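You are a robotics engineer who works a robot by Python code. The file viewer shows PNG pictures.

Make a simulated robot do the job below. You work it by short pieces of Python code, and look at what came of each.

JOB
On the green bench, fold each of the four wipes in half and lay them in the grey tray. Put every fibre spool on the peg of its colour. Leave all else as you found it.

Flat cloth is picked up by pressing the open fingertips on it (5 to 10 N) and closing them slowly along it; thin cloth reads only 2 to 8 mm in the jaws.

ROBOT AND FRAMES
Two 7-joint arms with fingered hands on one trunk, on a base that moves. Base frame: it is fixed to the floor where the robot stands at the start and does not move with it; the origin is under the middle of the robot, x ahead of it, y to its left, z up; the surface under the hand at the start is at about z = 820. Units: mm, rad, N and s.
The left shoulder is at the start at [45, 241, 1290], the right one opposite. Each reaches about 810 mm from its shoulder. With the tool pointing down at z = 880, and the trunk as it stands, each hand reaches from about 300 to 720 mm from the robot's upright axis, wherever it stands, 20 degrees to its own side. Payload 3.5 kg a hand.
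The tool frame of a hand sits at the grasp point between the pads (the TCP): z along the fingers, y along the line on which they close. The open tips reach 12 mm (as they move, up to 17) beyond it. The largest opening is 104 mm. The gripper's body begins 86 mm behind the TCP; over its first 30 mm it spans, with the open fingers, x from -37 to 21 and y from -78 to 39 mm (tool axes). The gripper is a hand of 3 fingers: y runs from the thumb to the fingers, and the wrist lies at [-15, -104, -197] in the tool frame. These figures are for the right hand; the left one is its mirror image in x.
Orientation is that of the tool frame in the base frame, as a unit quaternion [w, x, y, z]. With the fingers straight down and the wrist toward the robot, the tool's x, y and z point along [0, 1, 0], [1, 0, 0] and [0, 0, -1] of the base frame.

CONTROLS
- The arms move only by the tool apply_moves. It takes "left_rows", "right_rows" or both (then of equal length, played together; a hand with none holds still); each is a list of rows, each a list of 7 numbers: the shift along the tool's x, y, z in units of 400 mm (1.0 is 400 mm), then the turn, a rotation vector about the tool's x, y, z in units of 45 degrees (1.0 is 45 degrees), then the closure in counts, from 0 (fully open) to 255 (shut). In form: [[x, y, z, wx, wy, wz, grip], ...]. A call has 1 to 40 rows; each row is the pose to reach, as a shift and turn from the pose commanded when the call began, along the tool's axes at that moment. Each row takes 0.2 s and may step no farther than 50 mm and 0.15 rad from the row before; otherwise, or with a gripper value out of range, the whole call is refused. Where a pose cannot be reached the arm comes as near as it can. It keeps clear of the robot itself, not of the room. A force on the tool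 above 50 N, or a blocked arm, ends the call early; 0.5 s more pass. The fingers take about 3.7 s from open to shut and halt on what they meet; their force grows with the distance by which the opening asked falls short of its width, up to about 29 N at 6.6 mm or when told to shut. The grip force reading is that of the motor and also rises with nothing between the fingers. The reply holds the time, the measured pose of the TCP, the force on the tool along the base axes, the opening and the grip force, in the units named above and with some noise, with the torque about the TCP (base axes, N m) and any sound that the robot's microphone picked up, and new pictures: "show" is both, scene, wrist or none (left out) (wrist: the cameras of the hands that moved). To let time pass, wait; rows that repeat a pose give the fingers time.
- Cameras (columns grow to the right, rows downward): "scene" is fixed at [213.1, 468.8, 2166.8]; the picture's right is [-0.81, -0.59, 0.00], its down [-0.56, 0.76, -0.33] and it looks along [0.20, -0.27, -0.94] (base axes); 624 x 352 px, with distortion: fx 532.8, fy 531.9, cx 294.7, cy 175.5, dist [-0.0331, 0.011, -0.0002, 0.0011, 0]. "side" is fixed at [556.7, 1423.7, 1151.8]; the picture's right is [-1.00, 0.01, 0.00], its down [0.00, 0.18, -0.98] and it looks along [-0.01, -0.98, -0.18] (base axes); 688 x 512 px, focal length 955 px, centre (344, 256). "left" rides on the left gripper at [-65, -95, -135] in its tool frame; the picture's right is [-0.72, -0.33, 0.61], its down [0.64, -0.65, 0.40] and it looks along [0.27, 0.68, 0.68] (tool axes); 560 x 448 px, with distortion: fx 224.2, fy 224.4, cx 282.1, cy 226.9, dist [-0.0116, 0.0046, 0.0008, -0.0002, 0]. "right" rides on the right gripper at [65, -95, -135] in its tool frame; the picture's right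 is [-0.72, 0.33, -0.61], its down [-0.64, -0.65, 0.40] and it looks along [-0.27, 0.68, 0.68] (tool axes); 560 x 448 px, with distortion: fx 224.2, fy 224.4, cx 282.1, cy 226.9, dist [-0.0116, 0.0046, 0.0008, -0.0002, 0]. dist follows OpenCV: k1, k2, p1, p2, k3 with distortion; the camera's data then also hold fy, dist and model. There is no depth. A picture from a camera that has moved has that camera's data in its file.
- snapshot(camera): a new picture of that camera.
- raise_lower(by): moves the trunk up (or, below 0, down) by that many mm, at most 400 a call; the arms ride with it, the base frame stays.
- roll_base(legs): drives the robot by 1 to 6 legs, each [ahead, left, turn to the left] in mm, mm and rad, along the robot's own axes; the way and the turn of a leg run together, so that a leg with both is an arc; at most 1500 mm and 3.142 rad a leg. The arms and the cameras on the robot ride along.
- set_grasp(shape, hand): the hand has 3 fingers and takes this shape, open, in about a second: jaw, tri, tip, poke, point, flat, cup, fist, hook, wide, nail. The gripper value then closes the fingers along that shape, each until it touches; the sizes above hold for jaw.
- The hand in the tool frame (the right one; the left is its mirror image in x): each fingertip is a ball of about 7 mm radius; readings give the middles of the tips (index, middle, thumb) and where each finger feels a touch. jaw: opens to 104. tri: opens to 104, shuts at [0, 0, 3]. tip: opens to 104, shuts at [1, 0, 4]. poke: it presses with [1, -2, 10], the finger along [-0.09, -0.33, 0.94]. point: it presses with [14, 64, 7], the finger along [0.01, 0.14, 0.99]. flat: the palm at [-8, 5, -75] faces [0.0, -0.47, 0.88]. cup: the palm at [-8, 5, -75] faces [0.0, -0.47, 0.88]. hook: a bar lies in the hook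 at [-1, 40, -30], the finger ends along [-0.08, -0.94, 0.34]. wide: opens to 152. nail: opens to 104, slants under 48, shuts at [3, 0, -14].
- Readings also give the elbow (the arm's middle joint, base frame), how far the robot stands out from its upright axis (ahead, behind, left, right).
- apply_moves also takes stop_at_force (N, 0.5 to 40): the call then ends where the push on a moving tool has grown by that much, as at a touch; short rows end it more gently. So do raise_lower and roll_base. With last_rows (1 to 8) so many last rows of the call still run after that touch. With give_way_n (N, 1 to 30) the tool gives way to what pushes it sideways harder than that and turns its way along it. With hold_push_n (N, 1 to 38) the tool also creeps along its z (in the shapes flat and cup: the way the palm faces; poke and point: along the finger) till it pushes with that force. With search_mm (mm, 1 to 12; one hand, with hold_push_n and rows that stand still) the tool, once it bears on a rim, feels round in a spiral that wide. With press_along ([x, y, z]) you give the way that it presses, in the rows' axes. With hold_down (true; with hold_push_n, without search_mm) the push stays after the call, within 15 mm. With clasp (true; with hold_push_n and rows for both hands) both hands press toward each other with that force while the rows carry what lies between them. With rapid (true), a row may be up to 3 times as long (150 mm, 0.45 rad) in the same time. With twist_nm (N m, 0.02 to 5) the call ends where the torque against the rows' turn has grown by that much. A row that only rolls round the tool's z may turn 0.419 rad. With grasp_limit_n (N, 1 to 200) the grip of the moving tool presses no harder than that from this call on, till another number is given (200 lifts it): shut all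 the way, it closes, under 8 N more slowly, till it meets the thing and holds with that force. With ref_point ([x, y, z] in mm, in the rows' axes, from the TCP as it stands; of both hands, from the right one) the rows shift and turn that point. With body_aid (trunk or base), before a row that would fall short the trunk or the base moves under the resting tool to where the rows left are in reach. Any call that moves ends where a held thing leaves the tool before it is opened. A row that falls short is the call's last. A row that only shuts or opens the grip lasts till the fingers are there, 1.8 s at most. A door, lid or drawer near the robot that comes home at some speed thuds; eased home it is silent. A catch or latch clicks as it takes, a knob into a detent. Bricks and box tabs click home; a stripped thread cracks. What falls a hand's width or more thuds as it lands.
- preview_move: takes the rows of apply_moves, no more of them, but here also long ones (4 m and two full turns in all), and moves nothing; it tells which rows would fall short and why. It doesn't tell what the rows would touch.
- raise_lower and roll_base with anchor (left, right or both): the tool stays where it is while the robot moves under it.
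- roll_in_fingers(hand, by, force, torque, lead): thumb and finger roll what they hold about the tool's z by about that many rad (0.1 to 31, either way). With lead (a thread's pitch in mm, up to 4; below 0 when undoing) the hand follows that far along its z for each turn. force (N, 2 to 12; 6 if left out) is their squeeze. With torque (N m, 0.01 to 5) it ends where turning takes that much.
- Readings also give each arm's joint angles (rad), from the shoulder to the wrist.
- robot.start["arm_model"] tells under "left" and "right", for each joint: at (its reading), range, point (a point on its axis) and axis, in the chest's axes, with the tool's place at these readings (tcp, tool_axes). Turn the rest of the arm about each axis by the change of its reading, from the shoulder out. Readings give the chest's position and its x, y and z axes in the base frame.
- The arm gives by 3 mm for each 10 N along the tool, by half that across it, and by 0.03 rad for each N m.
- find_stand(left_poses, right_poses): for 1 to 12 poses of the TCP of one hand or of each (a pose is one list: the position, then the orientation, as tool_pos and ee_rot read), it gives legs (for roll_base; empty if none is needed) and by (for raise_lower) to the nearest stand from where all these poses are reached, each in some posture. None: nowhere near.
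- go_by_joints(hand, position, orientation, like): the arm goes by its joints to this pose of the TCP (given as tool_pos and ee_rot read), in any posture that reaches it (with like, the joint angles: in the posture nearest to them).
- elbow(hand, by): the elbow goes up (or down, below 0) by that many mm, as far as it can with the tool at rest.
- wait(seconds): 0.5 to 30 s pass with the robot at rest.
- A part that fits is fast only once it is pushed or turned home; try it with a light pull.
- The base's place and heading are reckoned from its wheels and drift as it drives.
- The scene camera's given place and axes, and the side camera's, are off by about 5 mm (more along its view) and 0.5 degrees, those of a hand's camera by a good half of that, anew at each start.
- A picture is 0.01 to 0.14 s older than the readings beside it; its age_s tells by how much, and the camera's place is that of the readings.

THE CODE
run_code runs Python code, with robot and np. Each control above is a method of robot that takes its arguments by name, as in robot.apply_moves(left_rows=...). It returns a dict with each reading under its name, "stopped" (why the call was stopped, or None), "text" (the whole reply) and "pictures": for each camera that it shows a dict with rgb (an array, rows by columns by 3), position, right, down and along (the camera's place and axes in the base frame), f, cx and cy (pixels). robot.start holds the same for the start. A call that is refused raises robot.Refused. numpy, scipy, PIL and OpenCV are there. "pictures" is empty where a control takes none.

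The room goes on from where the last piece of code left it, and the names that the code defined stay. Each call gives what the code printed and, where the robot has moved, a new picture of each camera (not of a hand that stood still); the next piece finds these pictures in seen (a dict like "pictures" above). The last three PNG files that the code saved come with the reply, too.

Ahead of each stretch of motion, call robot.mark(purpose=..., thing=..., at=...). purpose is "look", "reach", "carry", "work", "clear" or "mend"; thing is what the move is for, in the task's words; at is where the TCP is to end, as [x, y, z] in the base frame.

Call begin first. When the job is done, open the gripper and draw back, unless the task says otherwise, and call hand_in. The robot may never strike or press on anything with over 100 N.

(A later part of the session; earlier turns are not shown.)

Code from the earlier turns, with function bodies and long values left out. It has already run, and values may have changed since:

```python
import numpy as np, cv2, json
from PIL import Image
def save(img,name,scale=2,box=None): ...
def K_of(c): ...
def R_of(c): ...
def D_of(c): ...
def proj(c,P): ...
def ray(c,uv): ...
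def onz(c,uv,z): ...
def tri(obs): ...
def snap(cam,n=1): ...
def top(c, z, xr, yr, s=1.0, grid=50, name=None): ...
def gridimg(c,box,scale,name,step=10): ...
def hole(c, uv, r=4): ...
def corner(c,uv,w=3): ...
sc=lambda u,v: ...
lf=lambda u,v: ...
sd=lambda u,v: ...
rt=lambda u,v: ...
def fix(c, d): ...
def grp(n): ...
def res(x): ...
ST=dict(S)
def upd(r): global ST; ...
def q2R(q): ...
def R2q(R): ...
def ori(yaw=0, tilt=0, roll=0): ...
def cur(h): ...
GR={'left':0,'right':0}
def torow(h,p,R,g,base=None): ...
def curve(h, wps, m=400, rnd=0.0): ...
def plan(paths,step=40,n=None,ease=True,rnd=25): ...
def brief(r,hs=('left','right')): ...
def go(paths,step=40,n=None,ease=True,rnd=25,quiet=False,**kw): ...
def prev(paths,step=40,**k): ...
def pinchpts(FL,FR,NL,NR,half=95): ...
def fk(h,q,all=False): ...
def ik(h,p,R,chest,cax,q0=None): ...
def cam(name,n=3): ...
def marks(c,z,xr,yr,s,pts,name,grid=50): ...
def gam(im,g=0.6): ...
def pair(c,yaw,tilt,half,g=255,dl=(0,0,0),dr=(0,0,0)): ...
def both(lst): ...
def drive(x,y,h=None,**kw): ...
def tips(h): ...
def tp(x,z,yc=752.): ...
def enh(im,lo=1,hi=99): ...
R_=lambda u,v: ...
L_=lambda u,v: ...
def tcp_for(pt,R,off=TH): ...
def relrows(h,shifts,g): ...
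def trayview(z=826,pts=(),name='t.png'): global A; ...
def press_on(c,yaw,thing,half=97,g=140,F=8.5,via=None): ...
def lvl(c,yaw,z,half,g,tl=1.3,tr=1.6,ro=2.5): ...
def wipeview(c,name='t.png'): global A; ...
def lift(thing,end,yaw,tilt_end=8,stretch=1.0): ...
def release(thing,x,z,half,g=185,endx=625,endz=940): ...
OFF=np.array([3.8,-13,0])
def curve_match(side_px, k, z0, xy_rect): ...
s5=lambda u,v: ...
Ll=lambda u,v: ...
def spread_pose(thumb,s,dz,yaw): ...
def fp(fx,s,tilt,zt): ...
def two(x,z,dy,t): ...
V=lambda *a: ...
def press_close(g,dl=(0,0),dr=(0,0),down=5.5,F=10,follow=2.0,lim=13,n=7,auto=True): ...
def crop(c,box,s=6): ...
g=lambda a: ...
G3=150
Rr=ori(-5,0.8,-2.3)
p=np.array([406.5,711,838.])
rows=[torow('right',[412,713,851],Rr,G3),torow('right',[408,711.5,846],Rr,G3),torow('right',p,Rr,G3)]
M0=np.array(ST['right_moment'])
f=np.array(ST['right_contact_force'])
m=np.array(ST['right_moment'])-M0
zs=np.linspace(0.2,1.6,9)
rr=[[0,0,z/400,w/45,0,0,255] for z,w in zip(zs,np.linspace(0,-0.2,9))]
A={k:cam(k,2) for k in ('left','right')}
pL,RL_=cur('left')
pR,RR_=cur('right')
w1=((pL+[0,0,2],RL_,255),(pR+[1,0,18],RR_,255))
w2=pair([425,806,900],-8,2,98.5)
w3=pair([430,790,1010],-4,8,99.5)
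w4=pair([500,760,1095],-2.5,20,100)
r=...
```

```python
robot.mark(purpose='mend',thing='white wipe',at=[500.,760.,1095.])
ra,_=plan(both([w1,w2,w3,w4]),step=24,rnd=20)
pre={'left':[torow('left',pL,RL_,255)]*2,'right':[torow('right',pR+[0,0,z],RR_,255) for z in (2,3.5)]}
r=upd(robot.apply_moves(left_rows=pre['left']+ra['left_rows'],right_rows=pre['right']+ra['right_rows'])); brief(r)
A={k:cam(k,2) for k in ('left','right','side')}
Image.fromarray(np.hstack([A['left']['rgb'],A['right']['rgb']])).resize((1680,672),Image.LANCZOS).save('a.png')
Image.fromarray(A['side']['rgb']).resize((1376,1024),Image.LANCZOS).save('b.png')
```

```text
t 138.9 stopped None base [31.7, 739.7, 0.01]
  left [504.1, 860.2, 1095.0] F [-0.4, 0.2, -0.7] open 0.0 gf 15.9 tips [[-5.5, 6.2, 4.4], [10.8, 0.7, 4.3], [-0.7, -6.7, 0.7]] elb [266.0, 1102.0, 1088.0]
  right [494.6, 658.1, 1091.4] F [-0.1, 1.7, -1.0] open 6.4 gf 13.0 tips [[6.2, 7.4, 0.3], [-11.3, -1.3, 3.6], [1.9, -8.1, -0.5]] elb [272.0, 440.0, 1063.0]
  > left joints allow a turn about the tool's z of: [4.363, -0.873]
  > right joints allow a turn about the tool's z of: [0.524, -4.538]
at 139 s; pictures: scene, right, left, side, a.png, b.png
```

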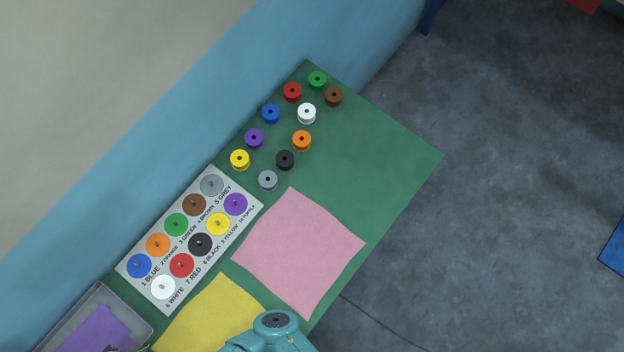

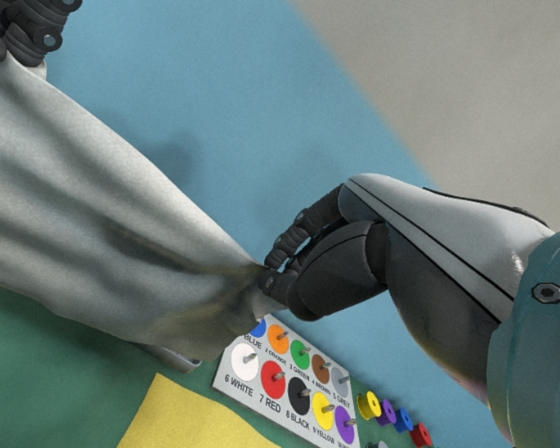

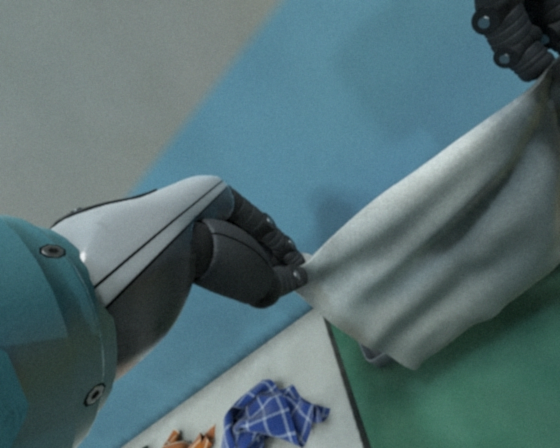

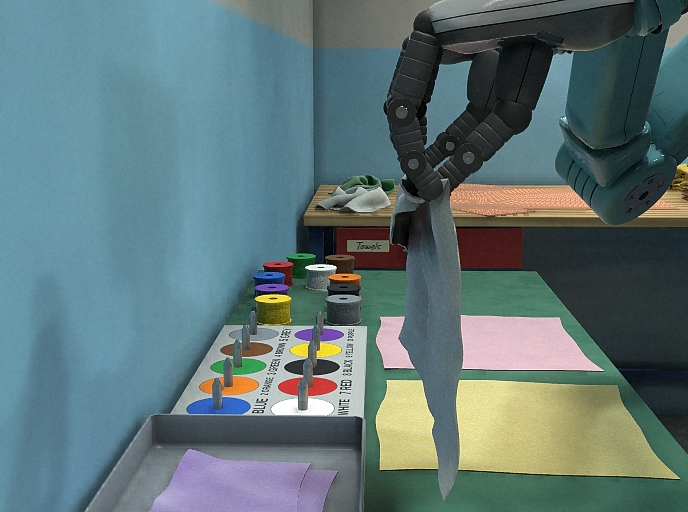

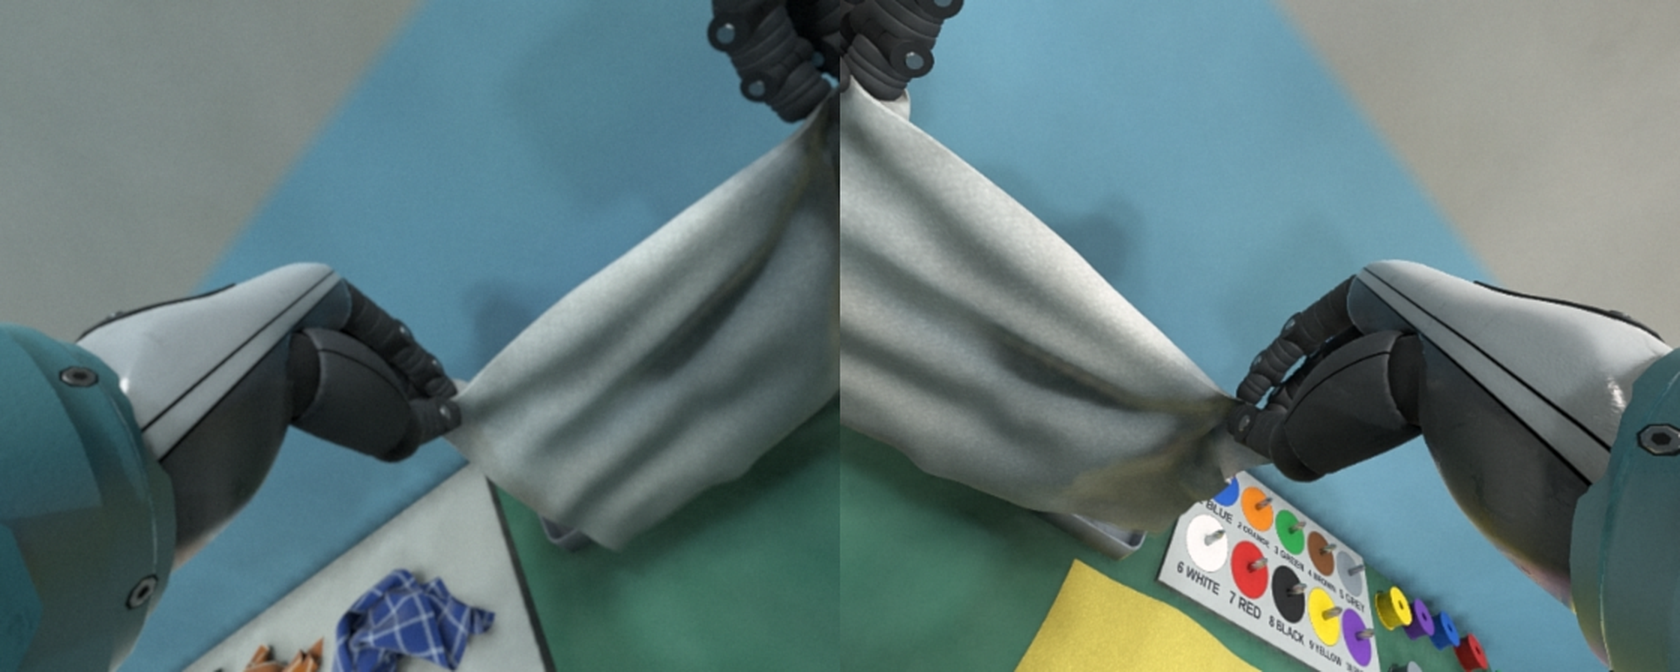

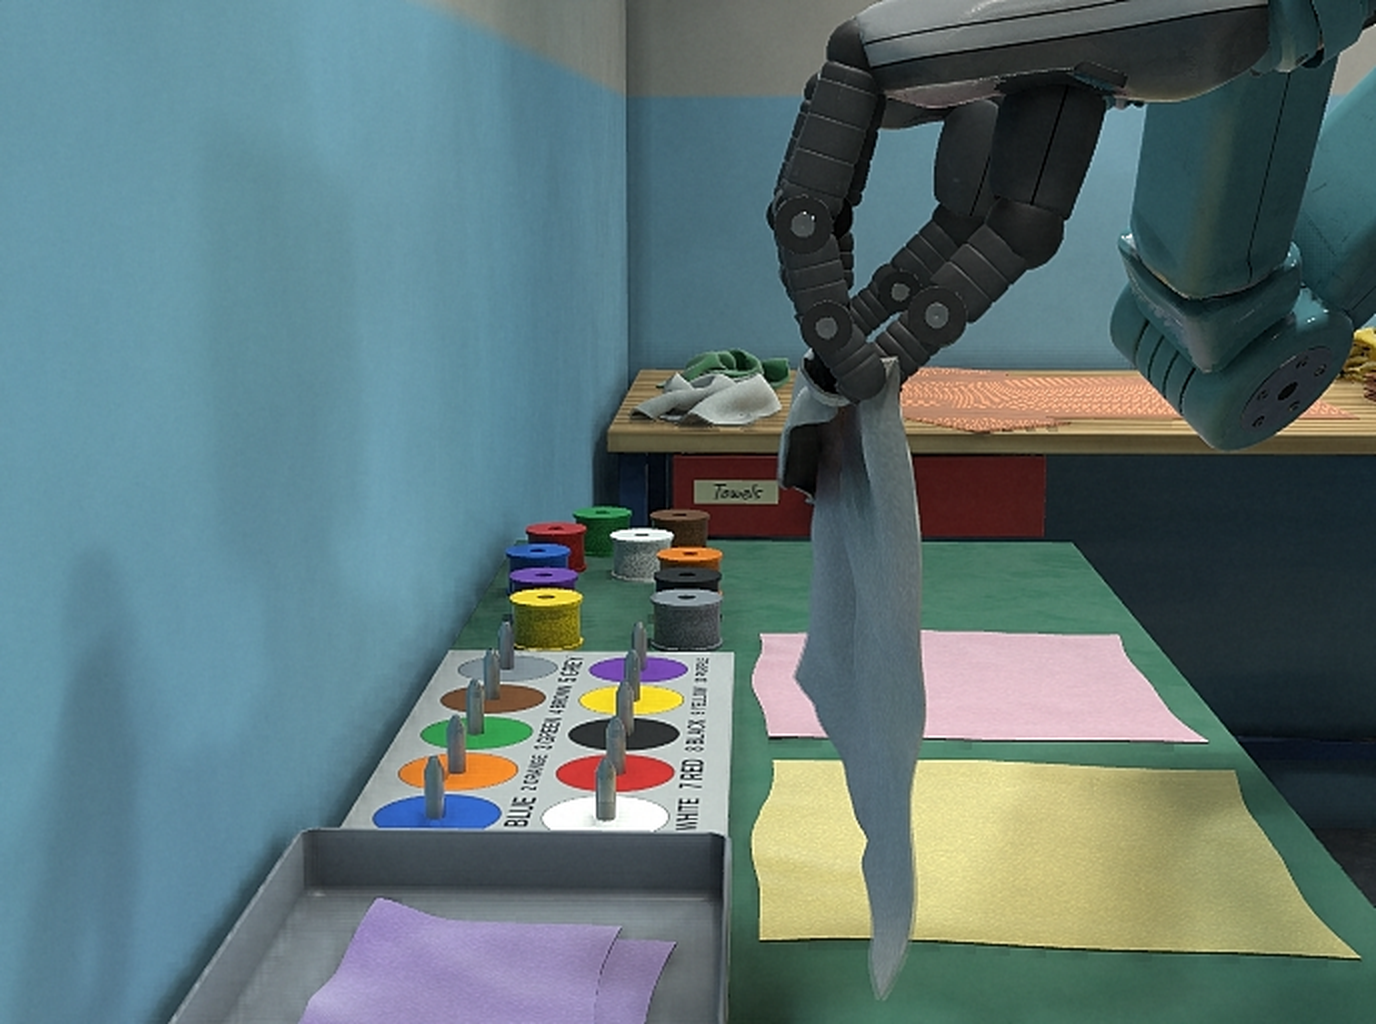

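```python
A={k:cam(k,3) for k in ('left','right','side')}
def vplane(c,xf,yr,zr,s=3,name=None):
    ys=np.arange(yr[1],yr[0],-1/s); zs=np.arange(zr[1],zr[0],-1/s)
    Z,Y=np.meshgrid(zs,ys,indexing='ij'); X=xf(Y)
    uv=proj(c,np.c_[X.ravel(),Y.ravel(),Z.ravel()]).astype(np.float32)
    im=cv2.remap(c['rgb'],uv[:,0].reshape(X.shape),uv[:,1].reshape(X.shape),cv2.INTER_CUBIC)
    for z in np.arange(np.ceil(zr[0]/50)*50,zr[1],50):
        v=int((zr[1]-z)*s); cv2.line(im,(0,v),(im.shape[1],v),(255,255,255),1); cv2.putText(im,str(int(z)),(2,v-2),0,0.45,(255,60,60),1)
    for y in np.arange(np.ceil(yr[0]/50)*50,yr[1],50):
        u=int((yr[1]-y)*s); cv2.line(im,(u,0),(u,im.shape[0]),(255,255,255),1); cv2.putText(im,str(int(y)),(u+2,12),0,0.45,(255,60,60),1)
    return im
xf=lambda Y: 497+(Y-760)*0.044
Image.fromarray(g(np.hstack([vplane(A[k],xf,(600,920),(830,1130),2.5) for k in('left','right')]))).save('a.png')
Image.fromarray(g(np.hstack([crop(A['left'],(290,240,560,448),3),crop(A['right'],(40,240,310,448),3)]))).save('b.png')
Image.fromarray(g(crop(A['side'],(350,150,520,512),3))).save('c.png')
```

```text
at 140 s; pictures: a.png, b.png, c.png
```

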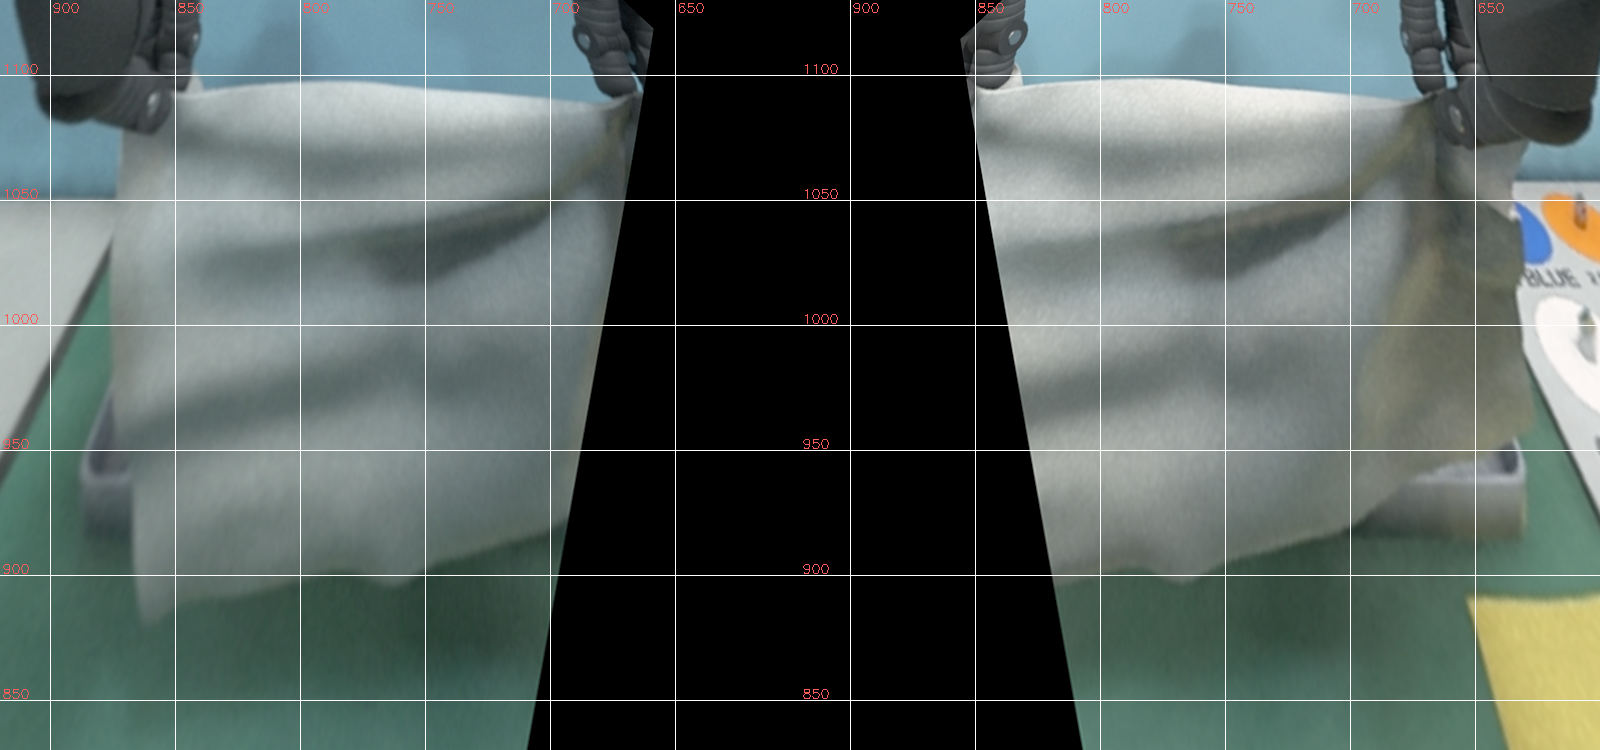

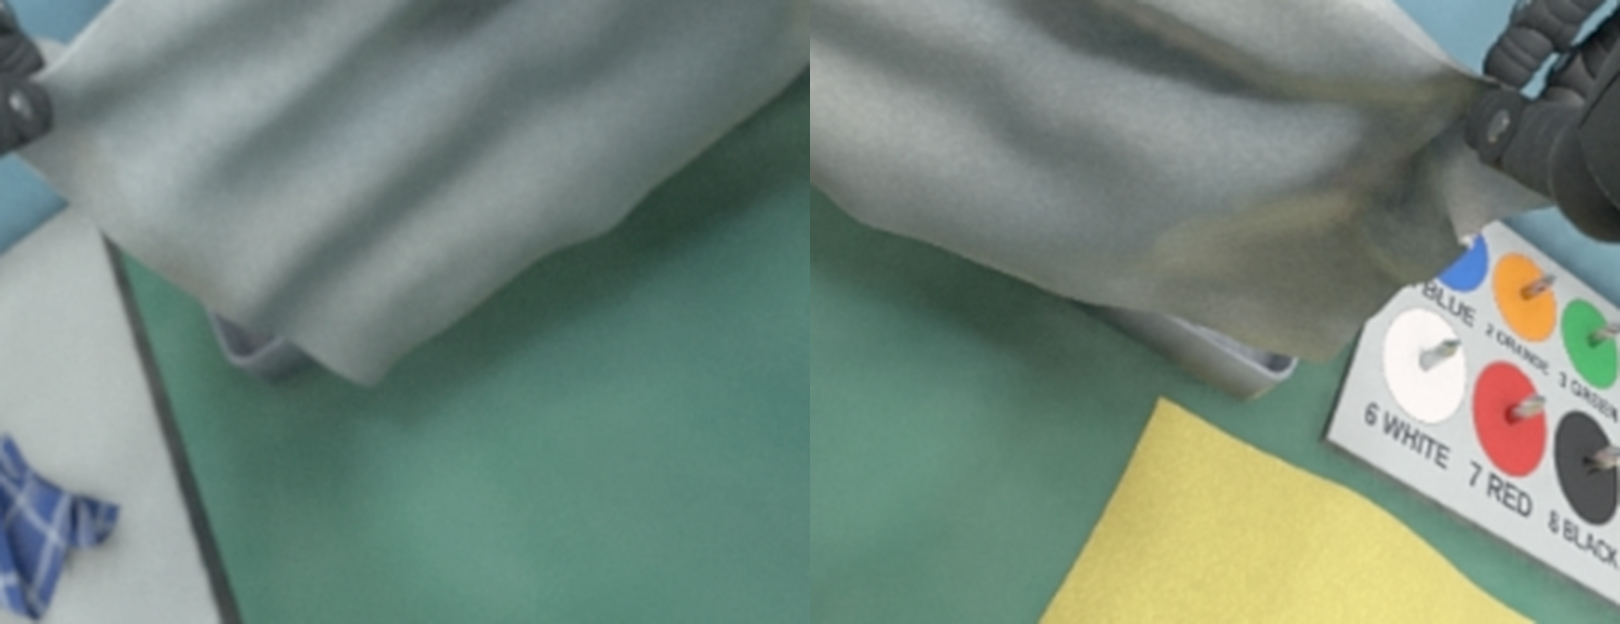

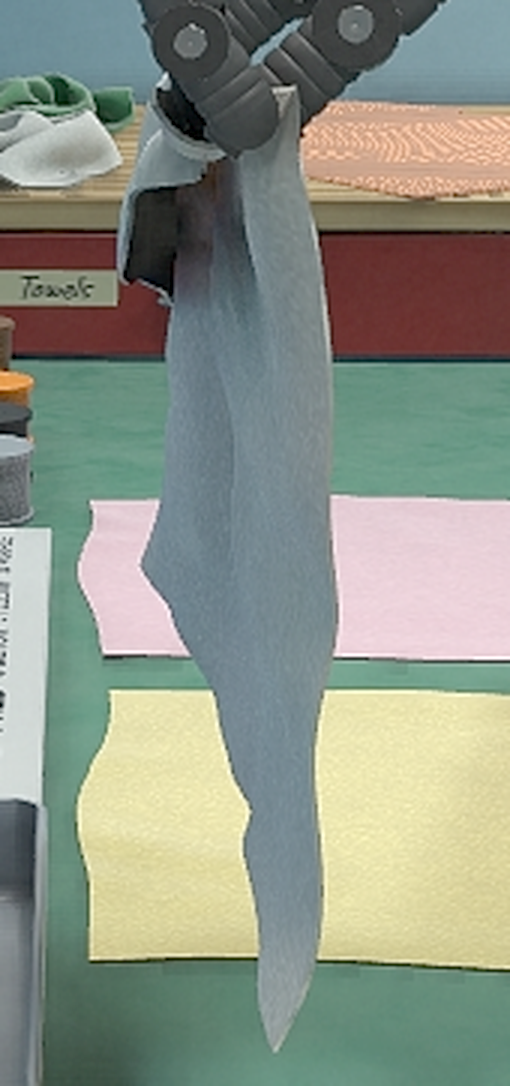

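```python
print(tri([(A['left'],(414.3,368.7)),(A['side'],(442,500.7))]))
print(tri([(A['right'],(214.3,360)),(A['side'],(397,339))]))
print(tri([(A['left'],(290+610/3,240+232/3)),(A['right'],(40+(865-810)/3,240+222/3))]))
def ony(c,uv,y):
    d=ray(c,uv)[0]; p=np.array(c['position']); return p+d*(y-p[1])/d[1]
for uv in [(350+120/3,150+275/3),(350+168/3,150+300/3),(350+220/3,150+155/3),(350+290/3,150+88/3),(350+130/3,150+195/3)]:
    print(uv,[ony(A['side'],uv,y).round() for y in (880,760,640)])
print(A['side']['position'])
for h in('left','right'): print(tips(h).round(1))
```

```text
(array([491.86283651, 860.18167016, 891.44876206]), [array([1.88, 4.24]), array([-5.92, -2.79])])
(array([505.39447147, 610.55019803, 928.26388746]), [array([-3.37,  4.21]), array([-4.84, -3.52])])
(array([491.00201712, 764.30267548, 909.54259964]), [array([-0.95, -0.92]), array([-1.05,  0.96])])
(390.0, 241.66666666666669) [array([ 523.,  880., 1058.]), array([ 516.,  760., 1037.]), array([ 510.,  640., 1017.])]
(406.0, 250.0) [array([ 514.,  880., 1053.]), array([ 505.,  760., 1031.]), array([ 496.,  640., 1010.])]
(423.3333333333333, 201.66666666666666) [array([ 504.,  880., 1081.]), array([ 493.,  760., 1065.]), array([ 482.,  640., 1050.])]
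(446.6666666666667, 179.33333333333334) [array([ 491.,  880., 1094.]), array([ 477.,  760., 1081.]), array([ 464.,  640., 1068.])]
(393.3333333333333, 215.0) [array([ 521.,  880., 1073.]), array([ 514.,  760., 1056.]), array([ 507.,  640., 1039.])]
[ 553.70129507 1420.45093734 1150.30911778]
[[ 511.2  854.4 1093. ]
 [ 506.7  870.9 1091.2]
 [ 498.   859.8 1092.1]]
[[ 501.9  664.  1093.7]
 [ 494.2  646.8 1087.6]
 [ 486.9  660.3 1089.1]]
at 140 s; pictures: none, as the robot has not moved
```

```python
def hp(xl,zl,xr,zr,tilt,D=201.,yc=752.,g=255,yaw=-2.5):
    # x along the tray's own axis; grips D apart
    dy=np.sqrt(D**2-(xl-xr)**2-(zl-zr)**2)/2
    c,s=np.cos(np.radians(-2.5)),np.sin(np.radians(-2.5))
    f=lambda x,y,z: np.array([637+c*(x-637)-s*y, yc+s*(x-637)+c*y, z])
    return (f(xl,dy,zl),ori(yaw,tilt),g),(f(xr,-dy,zr),ori(yaw,tilt),g)
path=[hp(600,1090,600,1055,25),hp(675,1078,675,1041,27),hp(699,1058,697,1021,27)]
robot.mark(purpose='carry',thing='white wipe',at=tp(698,1040))
prev(both(path),step=28)
r=go(both(path),step=26,rnd=20)
def sidep(n=2):
    c=cam('side',n); c=dict(c); c['position']=np.array(c['position'])+np.array([OFF[0],OFF[1],0]); return c
print(OFF)
A={'left':cam('left',2),'right':cam('right',2),'side':sidep()}
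Image.fromarray(g(np.hstack([A['left']['rgb'],A['right']['rgb']]))).resize((1680,672),Image.LANCZOS).save('a.png')
Image.fromarray(g(crop(A['side'],(0,100,400,512),3))).save('b.png')
```

```text
11 rows: every row is in reach
left fingertips at the last pose, as now bent (base frame): [[711.0, 842.0, 1057.0], [706.0, 858.0, 1055.0], [699.0, 847.0, 1055.0]]
right fingertips at the last pose, as now bent (base frame): [[700.0, 656.0, 1023.0], [692.0, 639.0, 1017.0], [686.0, 652.0, 1017.0]]
t 142.7 stopped None base [31.7, 739.7, 0.01]
  left [704.2, 848.0, 1058.1] F [-0.8, 1.1, -0.4] open 0.0 gf 16.1 tips [[-5.5, 6.2, 4.4], [10.8, 0.7, 4.3], [-0.9, -6.3, 1.4]] elb [316.0, 1047.0, 1118.0]
  right [692.5, 650.0, 1020.8] F [-0.5, 1.6, -0.3] open 6.4 gf 13.0 tips [[6.2, 7.4, 0.3], [-11.3, -1.3, 3.6], [1.9, -8.1, -0.5]] elb [305.0, 461.0, 1091.0]
  > left joints allow a turn about the tool's z of: [1.745, -1.571]
  > right joints allow a turn about the tool's z of: [1.396, -1.92]
[  3.8 -13.    0. ]
at 143 s; pictures: scene, right, left, side, a.png, b.png
```

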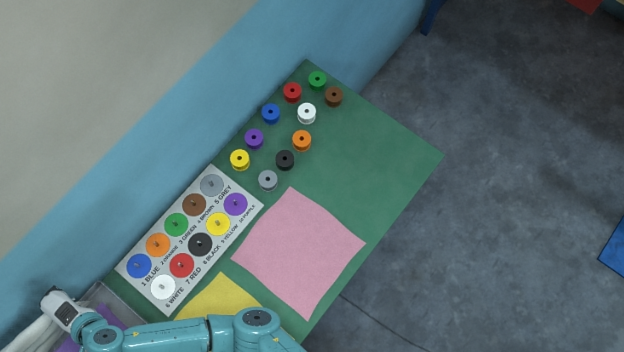

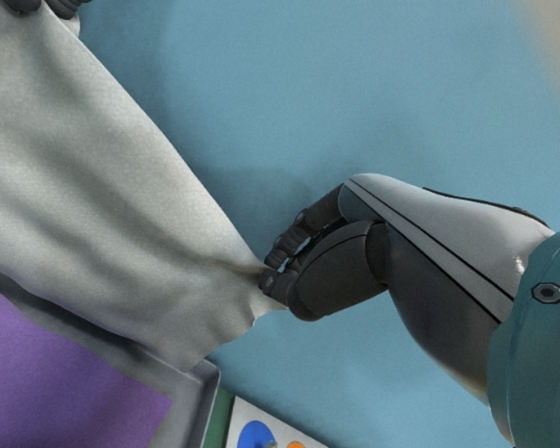

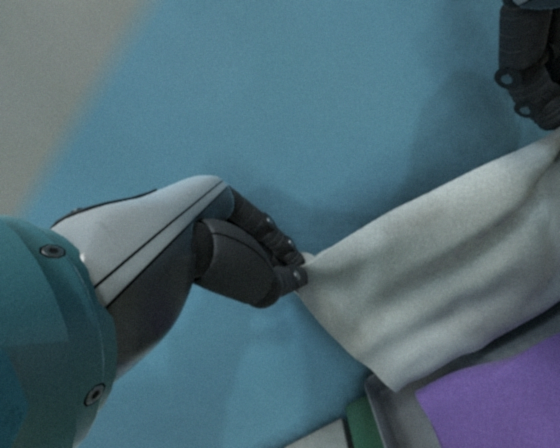

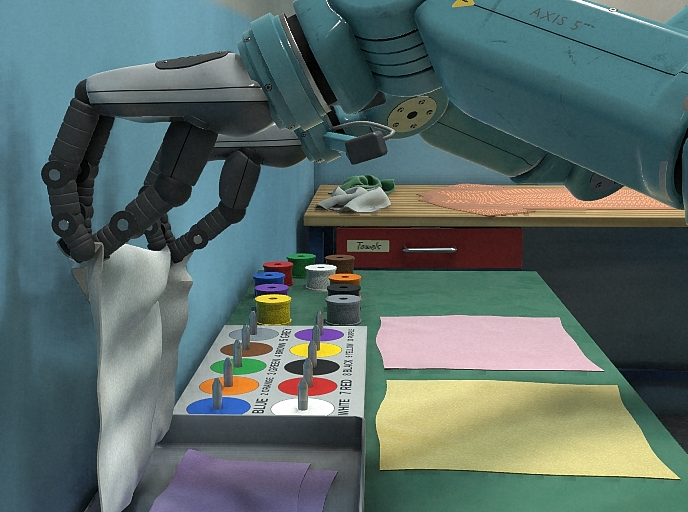

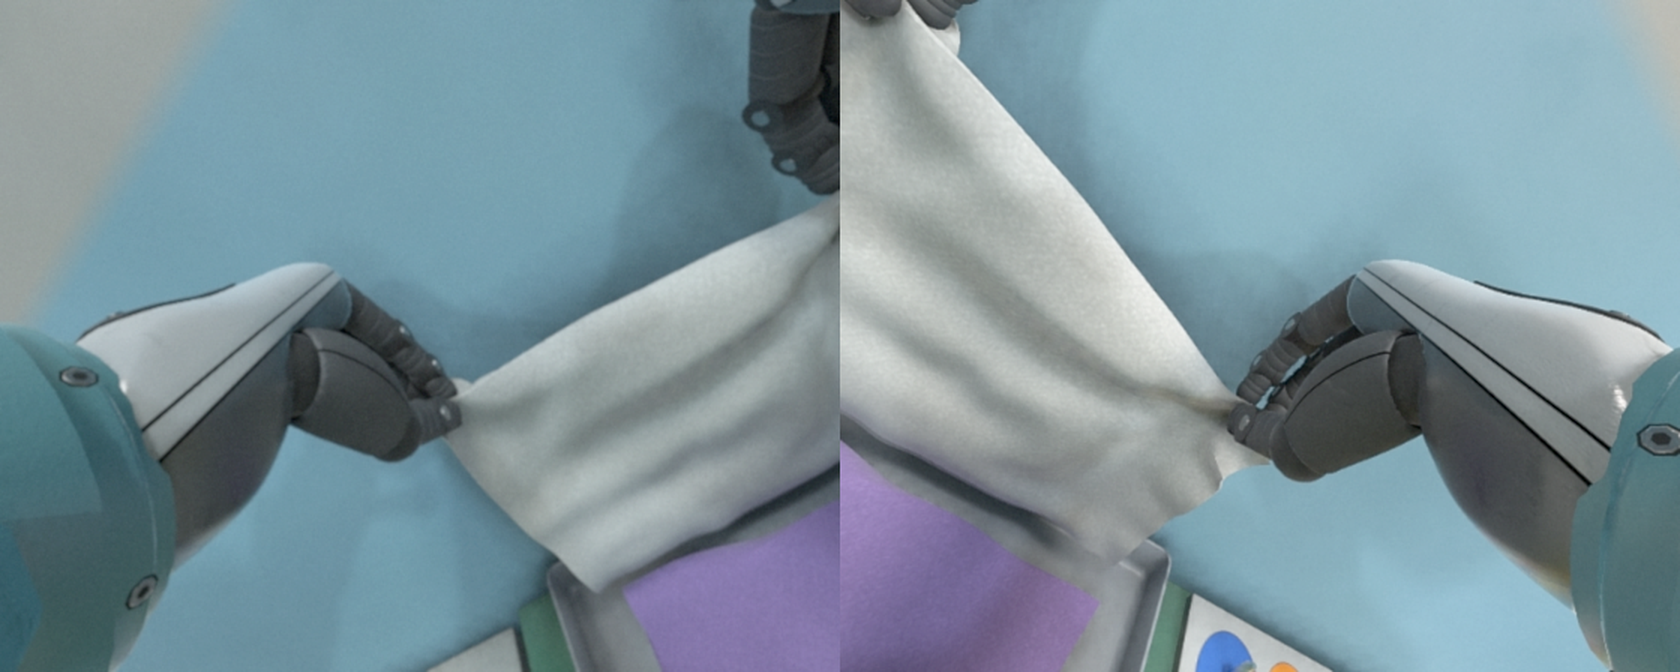

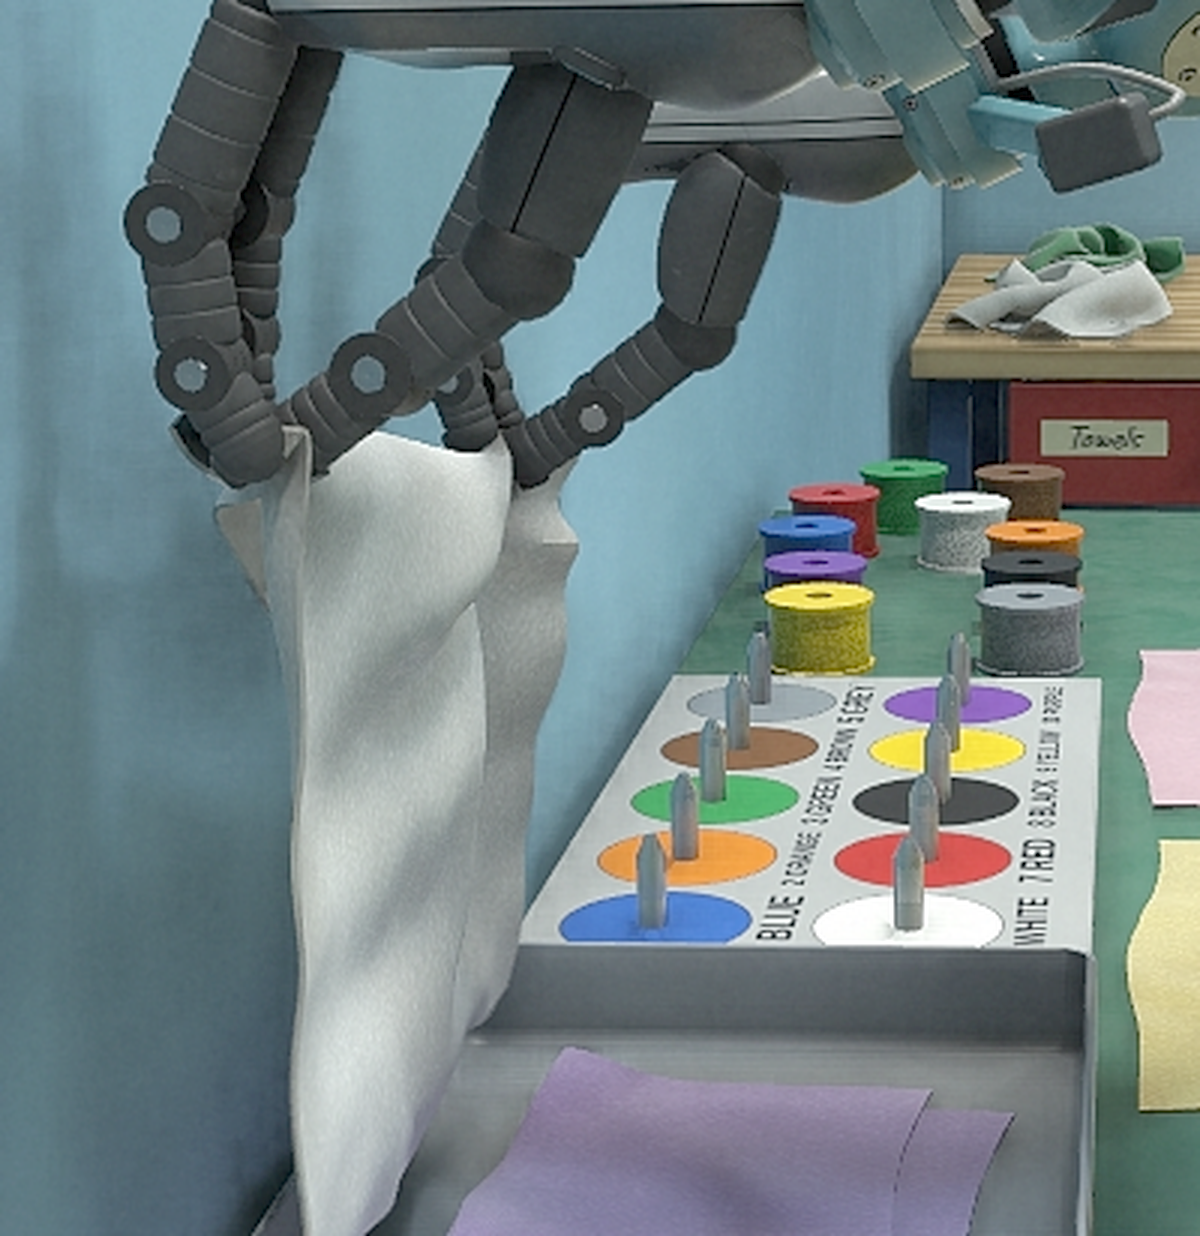

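```python
print('purple fold R',tri([(A['right'],(172.7,401)),(A['side'],(190,449.3))]))
print('white BR',tri([(A['right'],(184,376)),(A['side'],(157.5,443))]))
for z in (830,845,860): print(z,'pu L',onz(A['left'],(416,394),z).round(),'wh L',onz(A['left'],(397,394),z).round())
ims=[marks(A[k],840,(560,780),(570,940),2.2,[],'t.png',grid=25) for k in('left','right')]
Image.fromarray(g(np.hstack(ims))).save('t.png')
xf=lambda Y: 700+(Y-752)*0.044
Image.fromarray(g(np.hstack([vplane(A[k],xf,(590,910),(810,1090),2.5) for k in('left','right')]))).save('a.png')
```

```text
purple fold R (array([686.77243286, 620.81836967, 833.61109312]), [array([-0.92,  1.64]), array([-1.45, -0.73])])
white BR (array([712.89119584, 619.62083893, 837.78660852]), [array([ 0.6 , -1.02]), array([1.03, 0.61])])
830 pu L [[713. 864. 830.]] wh L [[722. 884. 830.]]
845 pu L [[705. 860. 845.]] wh L [[714. 879. 845.]]
860 pu L [[698. 857. 860.]] wh L [[706. 875. 860.]]
at 143 s; pictures: t.png, a.png
```

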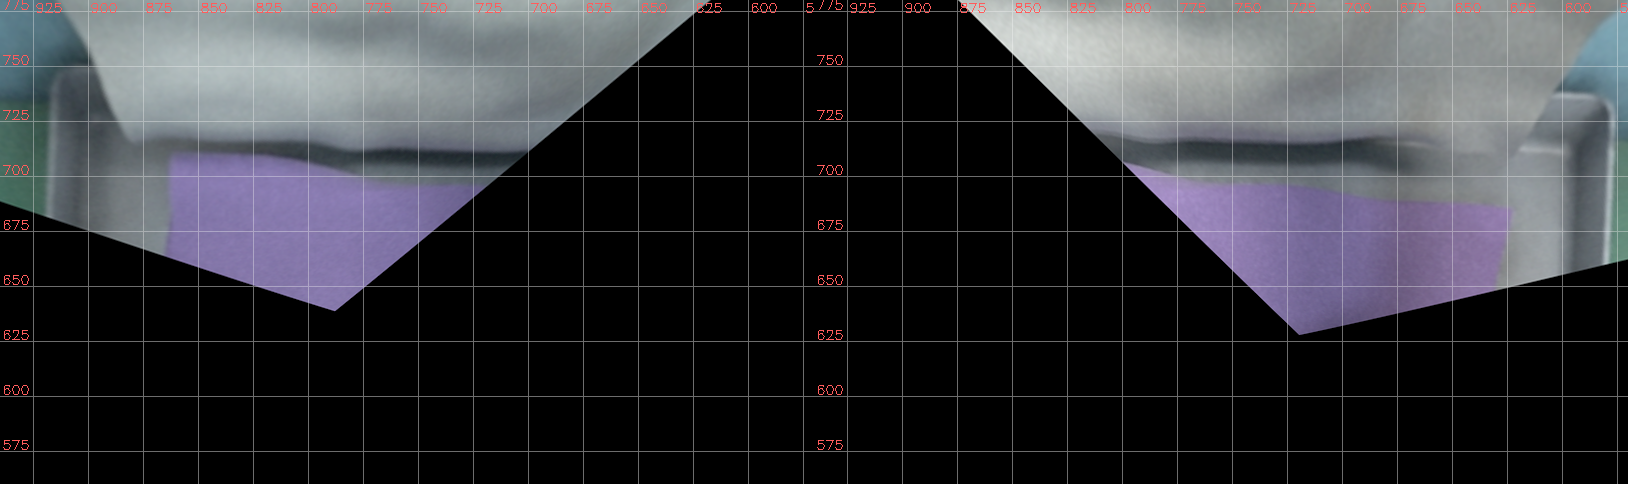

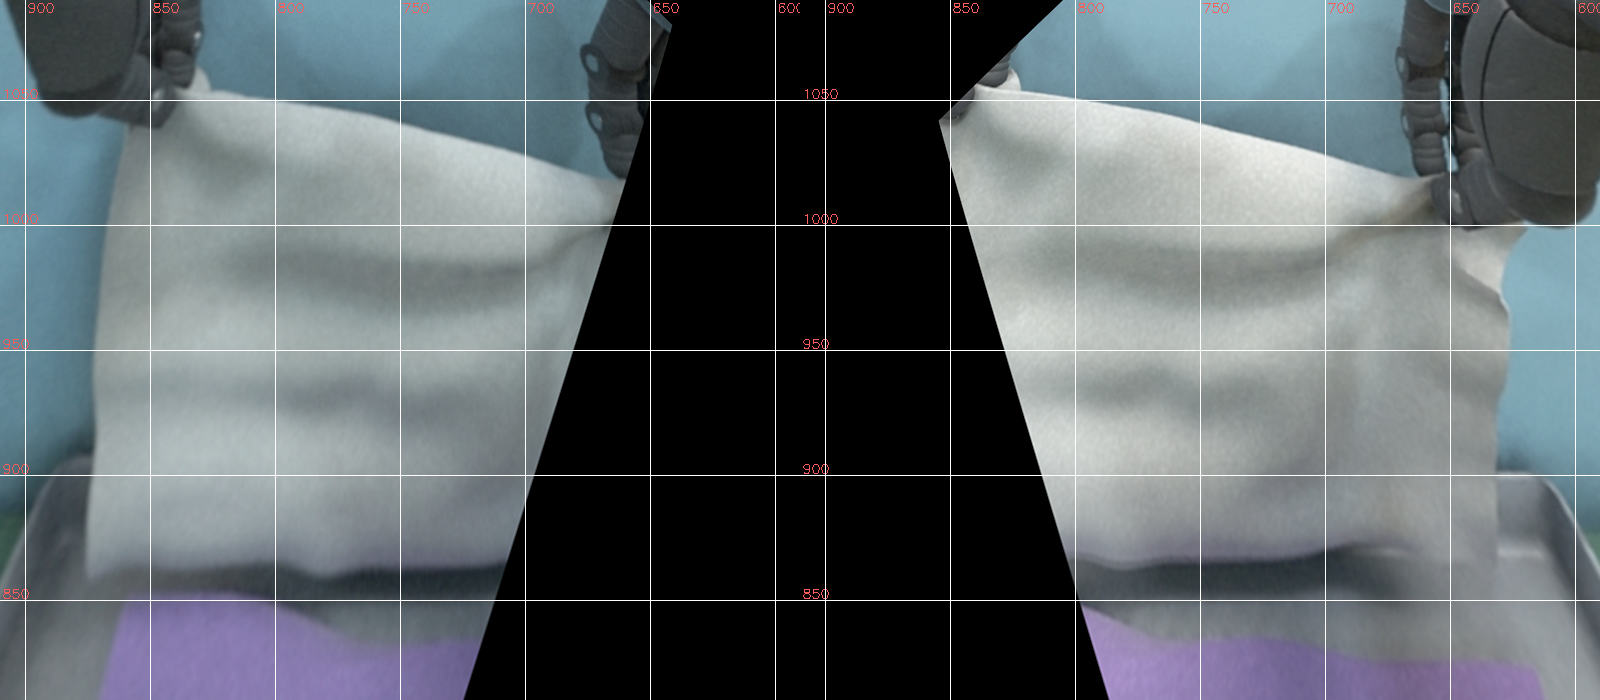

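```python
A['side']=sidep(4); A['right']=cam('right',4)
for uv in [(157.5,443),(166.7,435),(171,423)]: print(uv,tri([(A['right'],(184,376)),(A['side'],uv)]))
Image.fromarray(np.hstack([enh(crop(A['side'],(110,380,220,490),7)) if False else g(crop(A['side'],(110,380,220,490),7)),g(crop(A['right'],(130,310,240,420),7))])).save('a.png')
```

```text
(157.5, 443) (array([712.82377083, 619.65464775, 837.76111262]), [array([ 0.64, -1.09]), array([1.1 , 0.65])])
(166.7, 435) (array([705.10901601, 623.86015888, 847.53682681]), [array([-0.28,  0.46]), array([-0.45, -0.27])])
(171, 423) (array([699.27905114, 628.21697937, 859.41918446]), [array([ 0.43, -0.73]), array([0.69, 0.41])])
at 143 s; pictures: a.png
```

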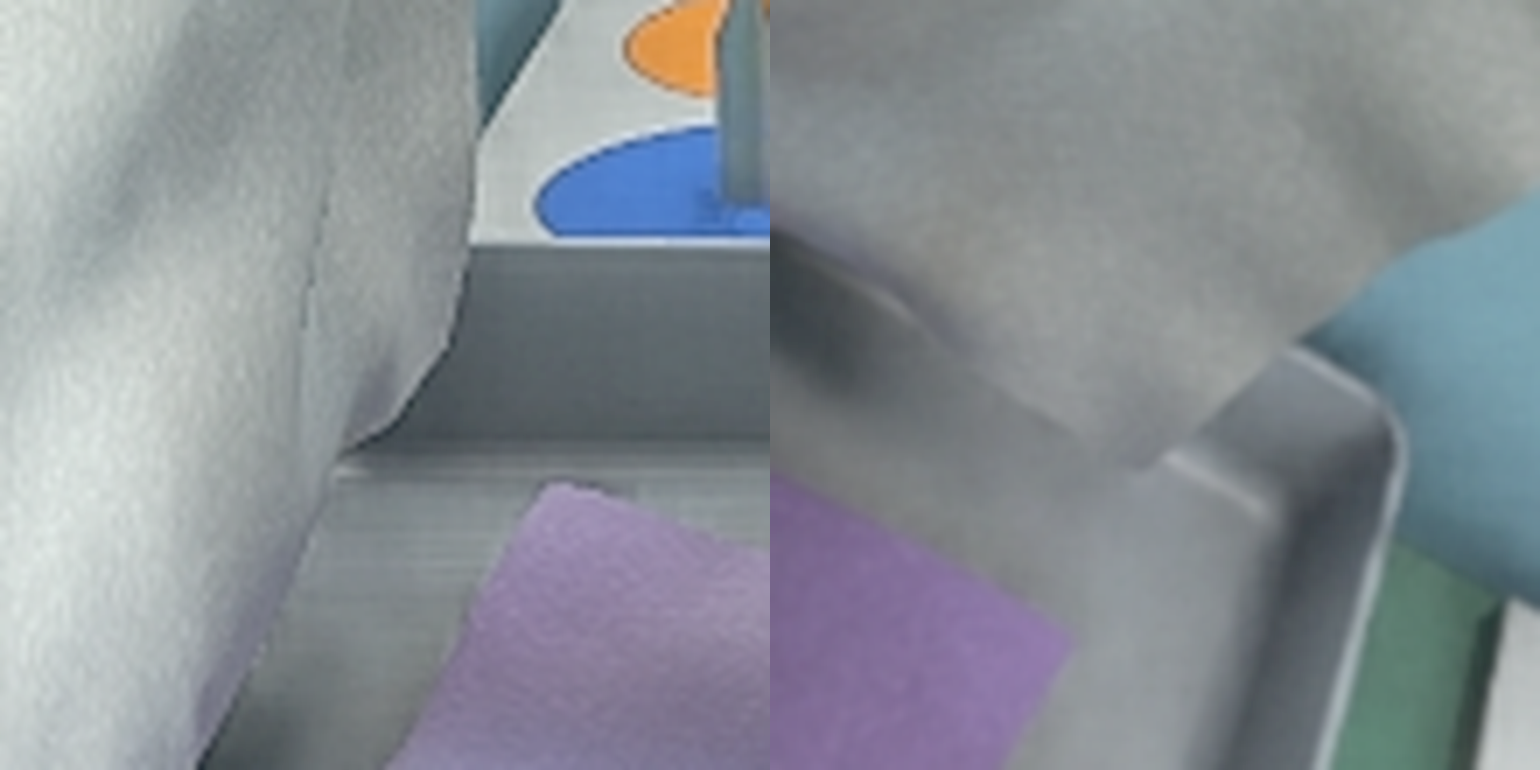

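```python
path=[hp(692,1040,690,1007,27),hp(645,978,652,958,26),hp(615,945,637,938,25),hp(650,912,662,925,25),
      hp(686,886,686,911,27),hp(681,875,674,898,27),hp(666,860,642,869,26),hp(660,856,634,858,25)]
robot.mark(purpose='work',thing='white wipe',at=tp(647,857))
prev(both(path),step=18,rnd=8)
r=go(both(path),step=18,rnd=8)
def tview(z=836,s=2.4):
    global A
    A={'left':cam('left',2),'right':cam('right',2),'side':sidep()}
    Image.fromarray(g(np.hstack([A['left']['rgb'],A['right']['rgb']]))).resize((1680,672),Image.LANCZOS).save('a.png')
    Image.fromarray(g(crop(A['side'],(0,270,400,512),4))).save('b.png')
    ims=[marks(A[k],z,(530,760),(580,930),s,[cur('left')[0],cur('right')[0]],'t.png',grid=25) for k in('left','right')]
    Image.fromarray(g(np.hstack(ims))).save('t.png')
tview()
```

```text
23 rows: every row is in reach
left fingertips at the last pose, as now bent (base frame): [[671.0, 844.0, 855.0], [667.0, 861.0, 852.0], [660.0, 850.0, 852.0]]
right fingertips at the last pose, as now bent (base frame): [[637.0, 658.0, 860.0], [630.0, 641.0, 855.0], [623.0, 655.0, 854.0]]
t 148.4 stopped None base [31.7, 739.7, 0.01]
  left [664.4, 850.7, 855.5] F [0.0, 0.5, -0.1] open 0.0 gf 16.3 tips [[-5.5, 6.2, 4.4], [10.8, 0.7, 4.3], [-0.9, -6.3, 1.4]] elb [260.0, 1025.0, 1054.0]
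  right [629.9, 652.7, 857.6] F [0.4, 1.4, 0.0] open 6.2 gf 13.3 tips [[6.2, 7.4, 0.3], [-11.3, -1.3, 3.6], [1.9, -8.1, -0.5]] elb [242.0, 465.0, 1037.0]
  > left joints allow a turn about the tool's z of: [1.571, -1.222]
  > right joints allow a turn about the tool's z of: [1.396, -1.222]
at 148 s; pictures: scene, right, left, side, a.png, b.png, t.png
```

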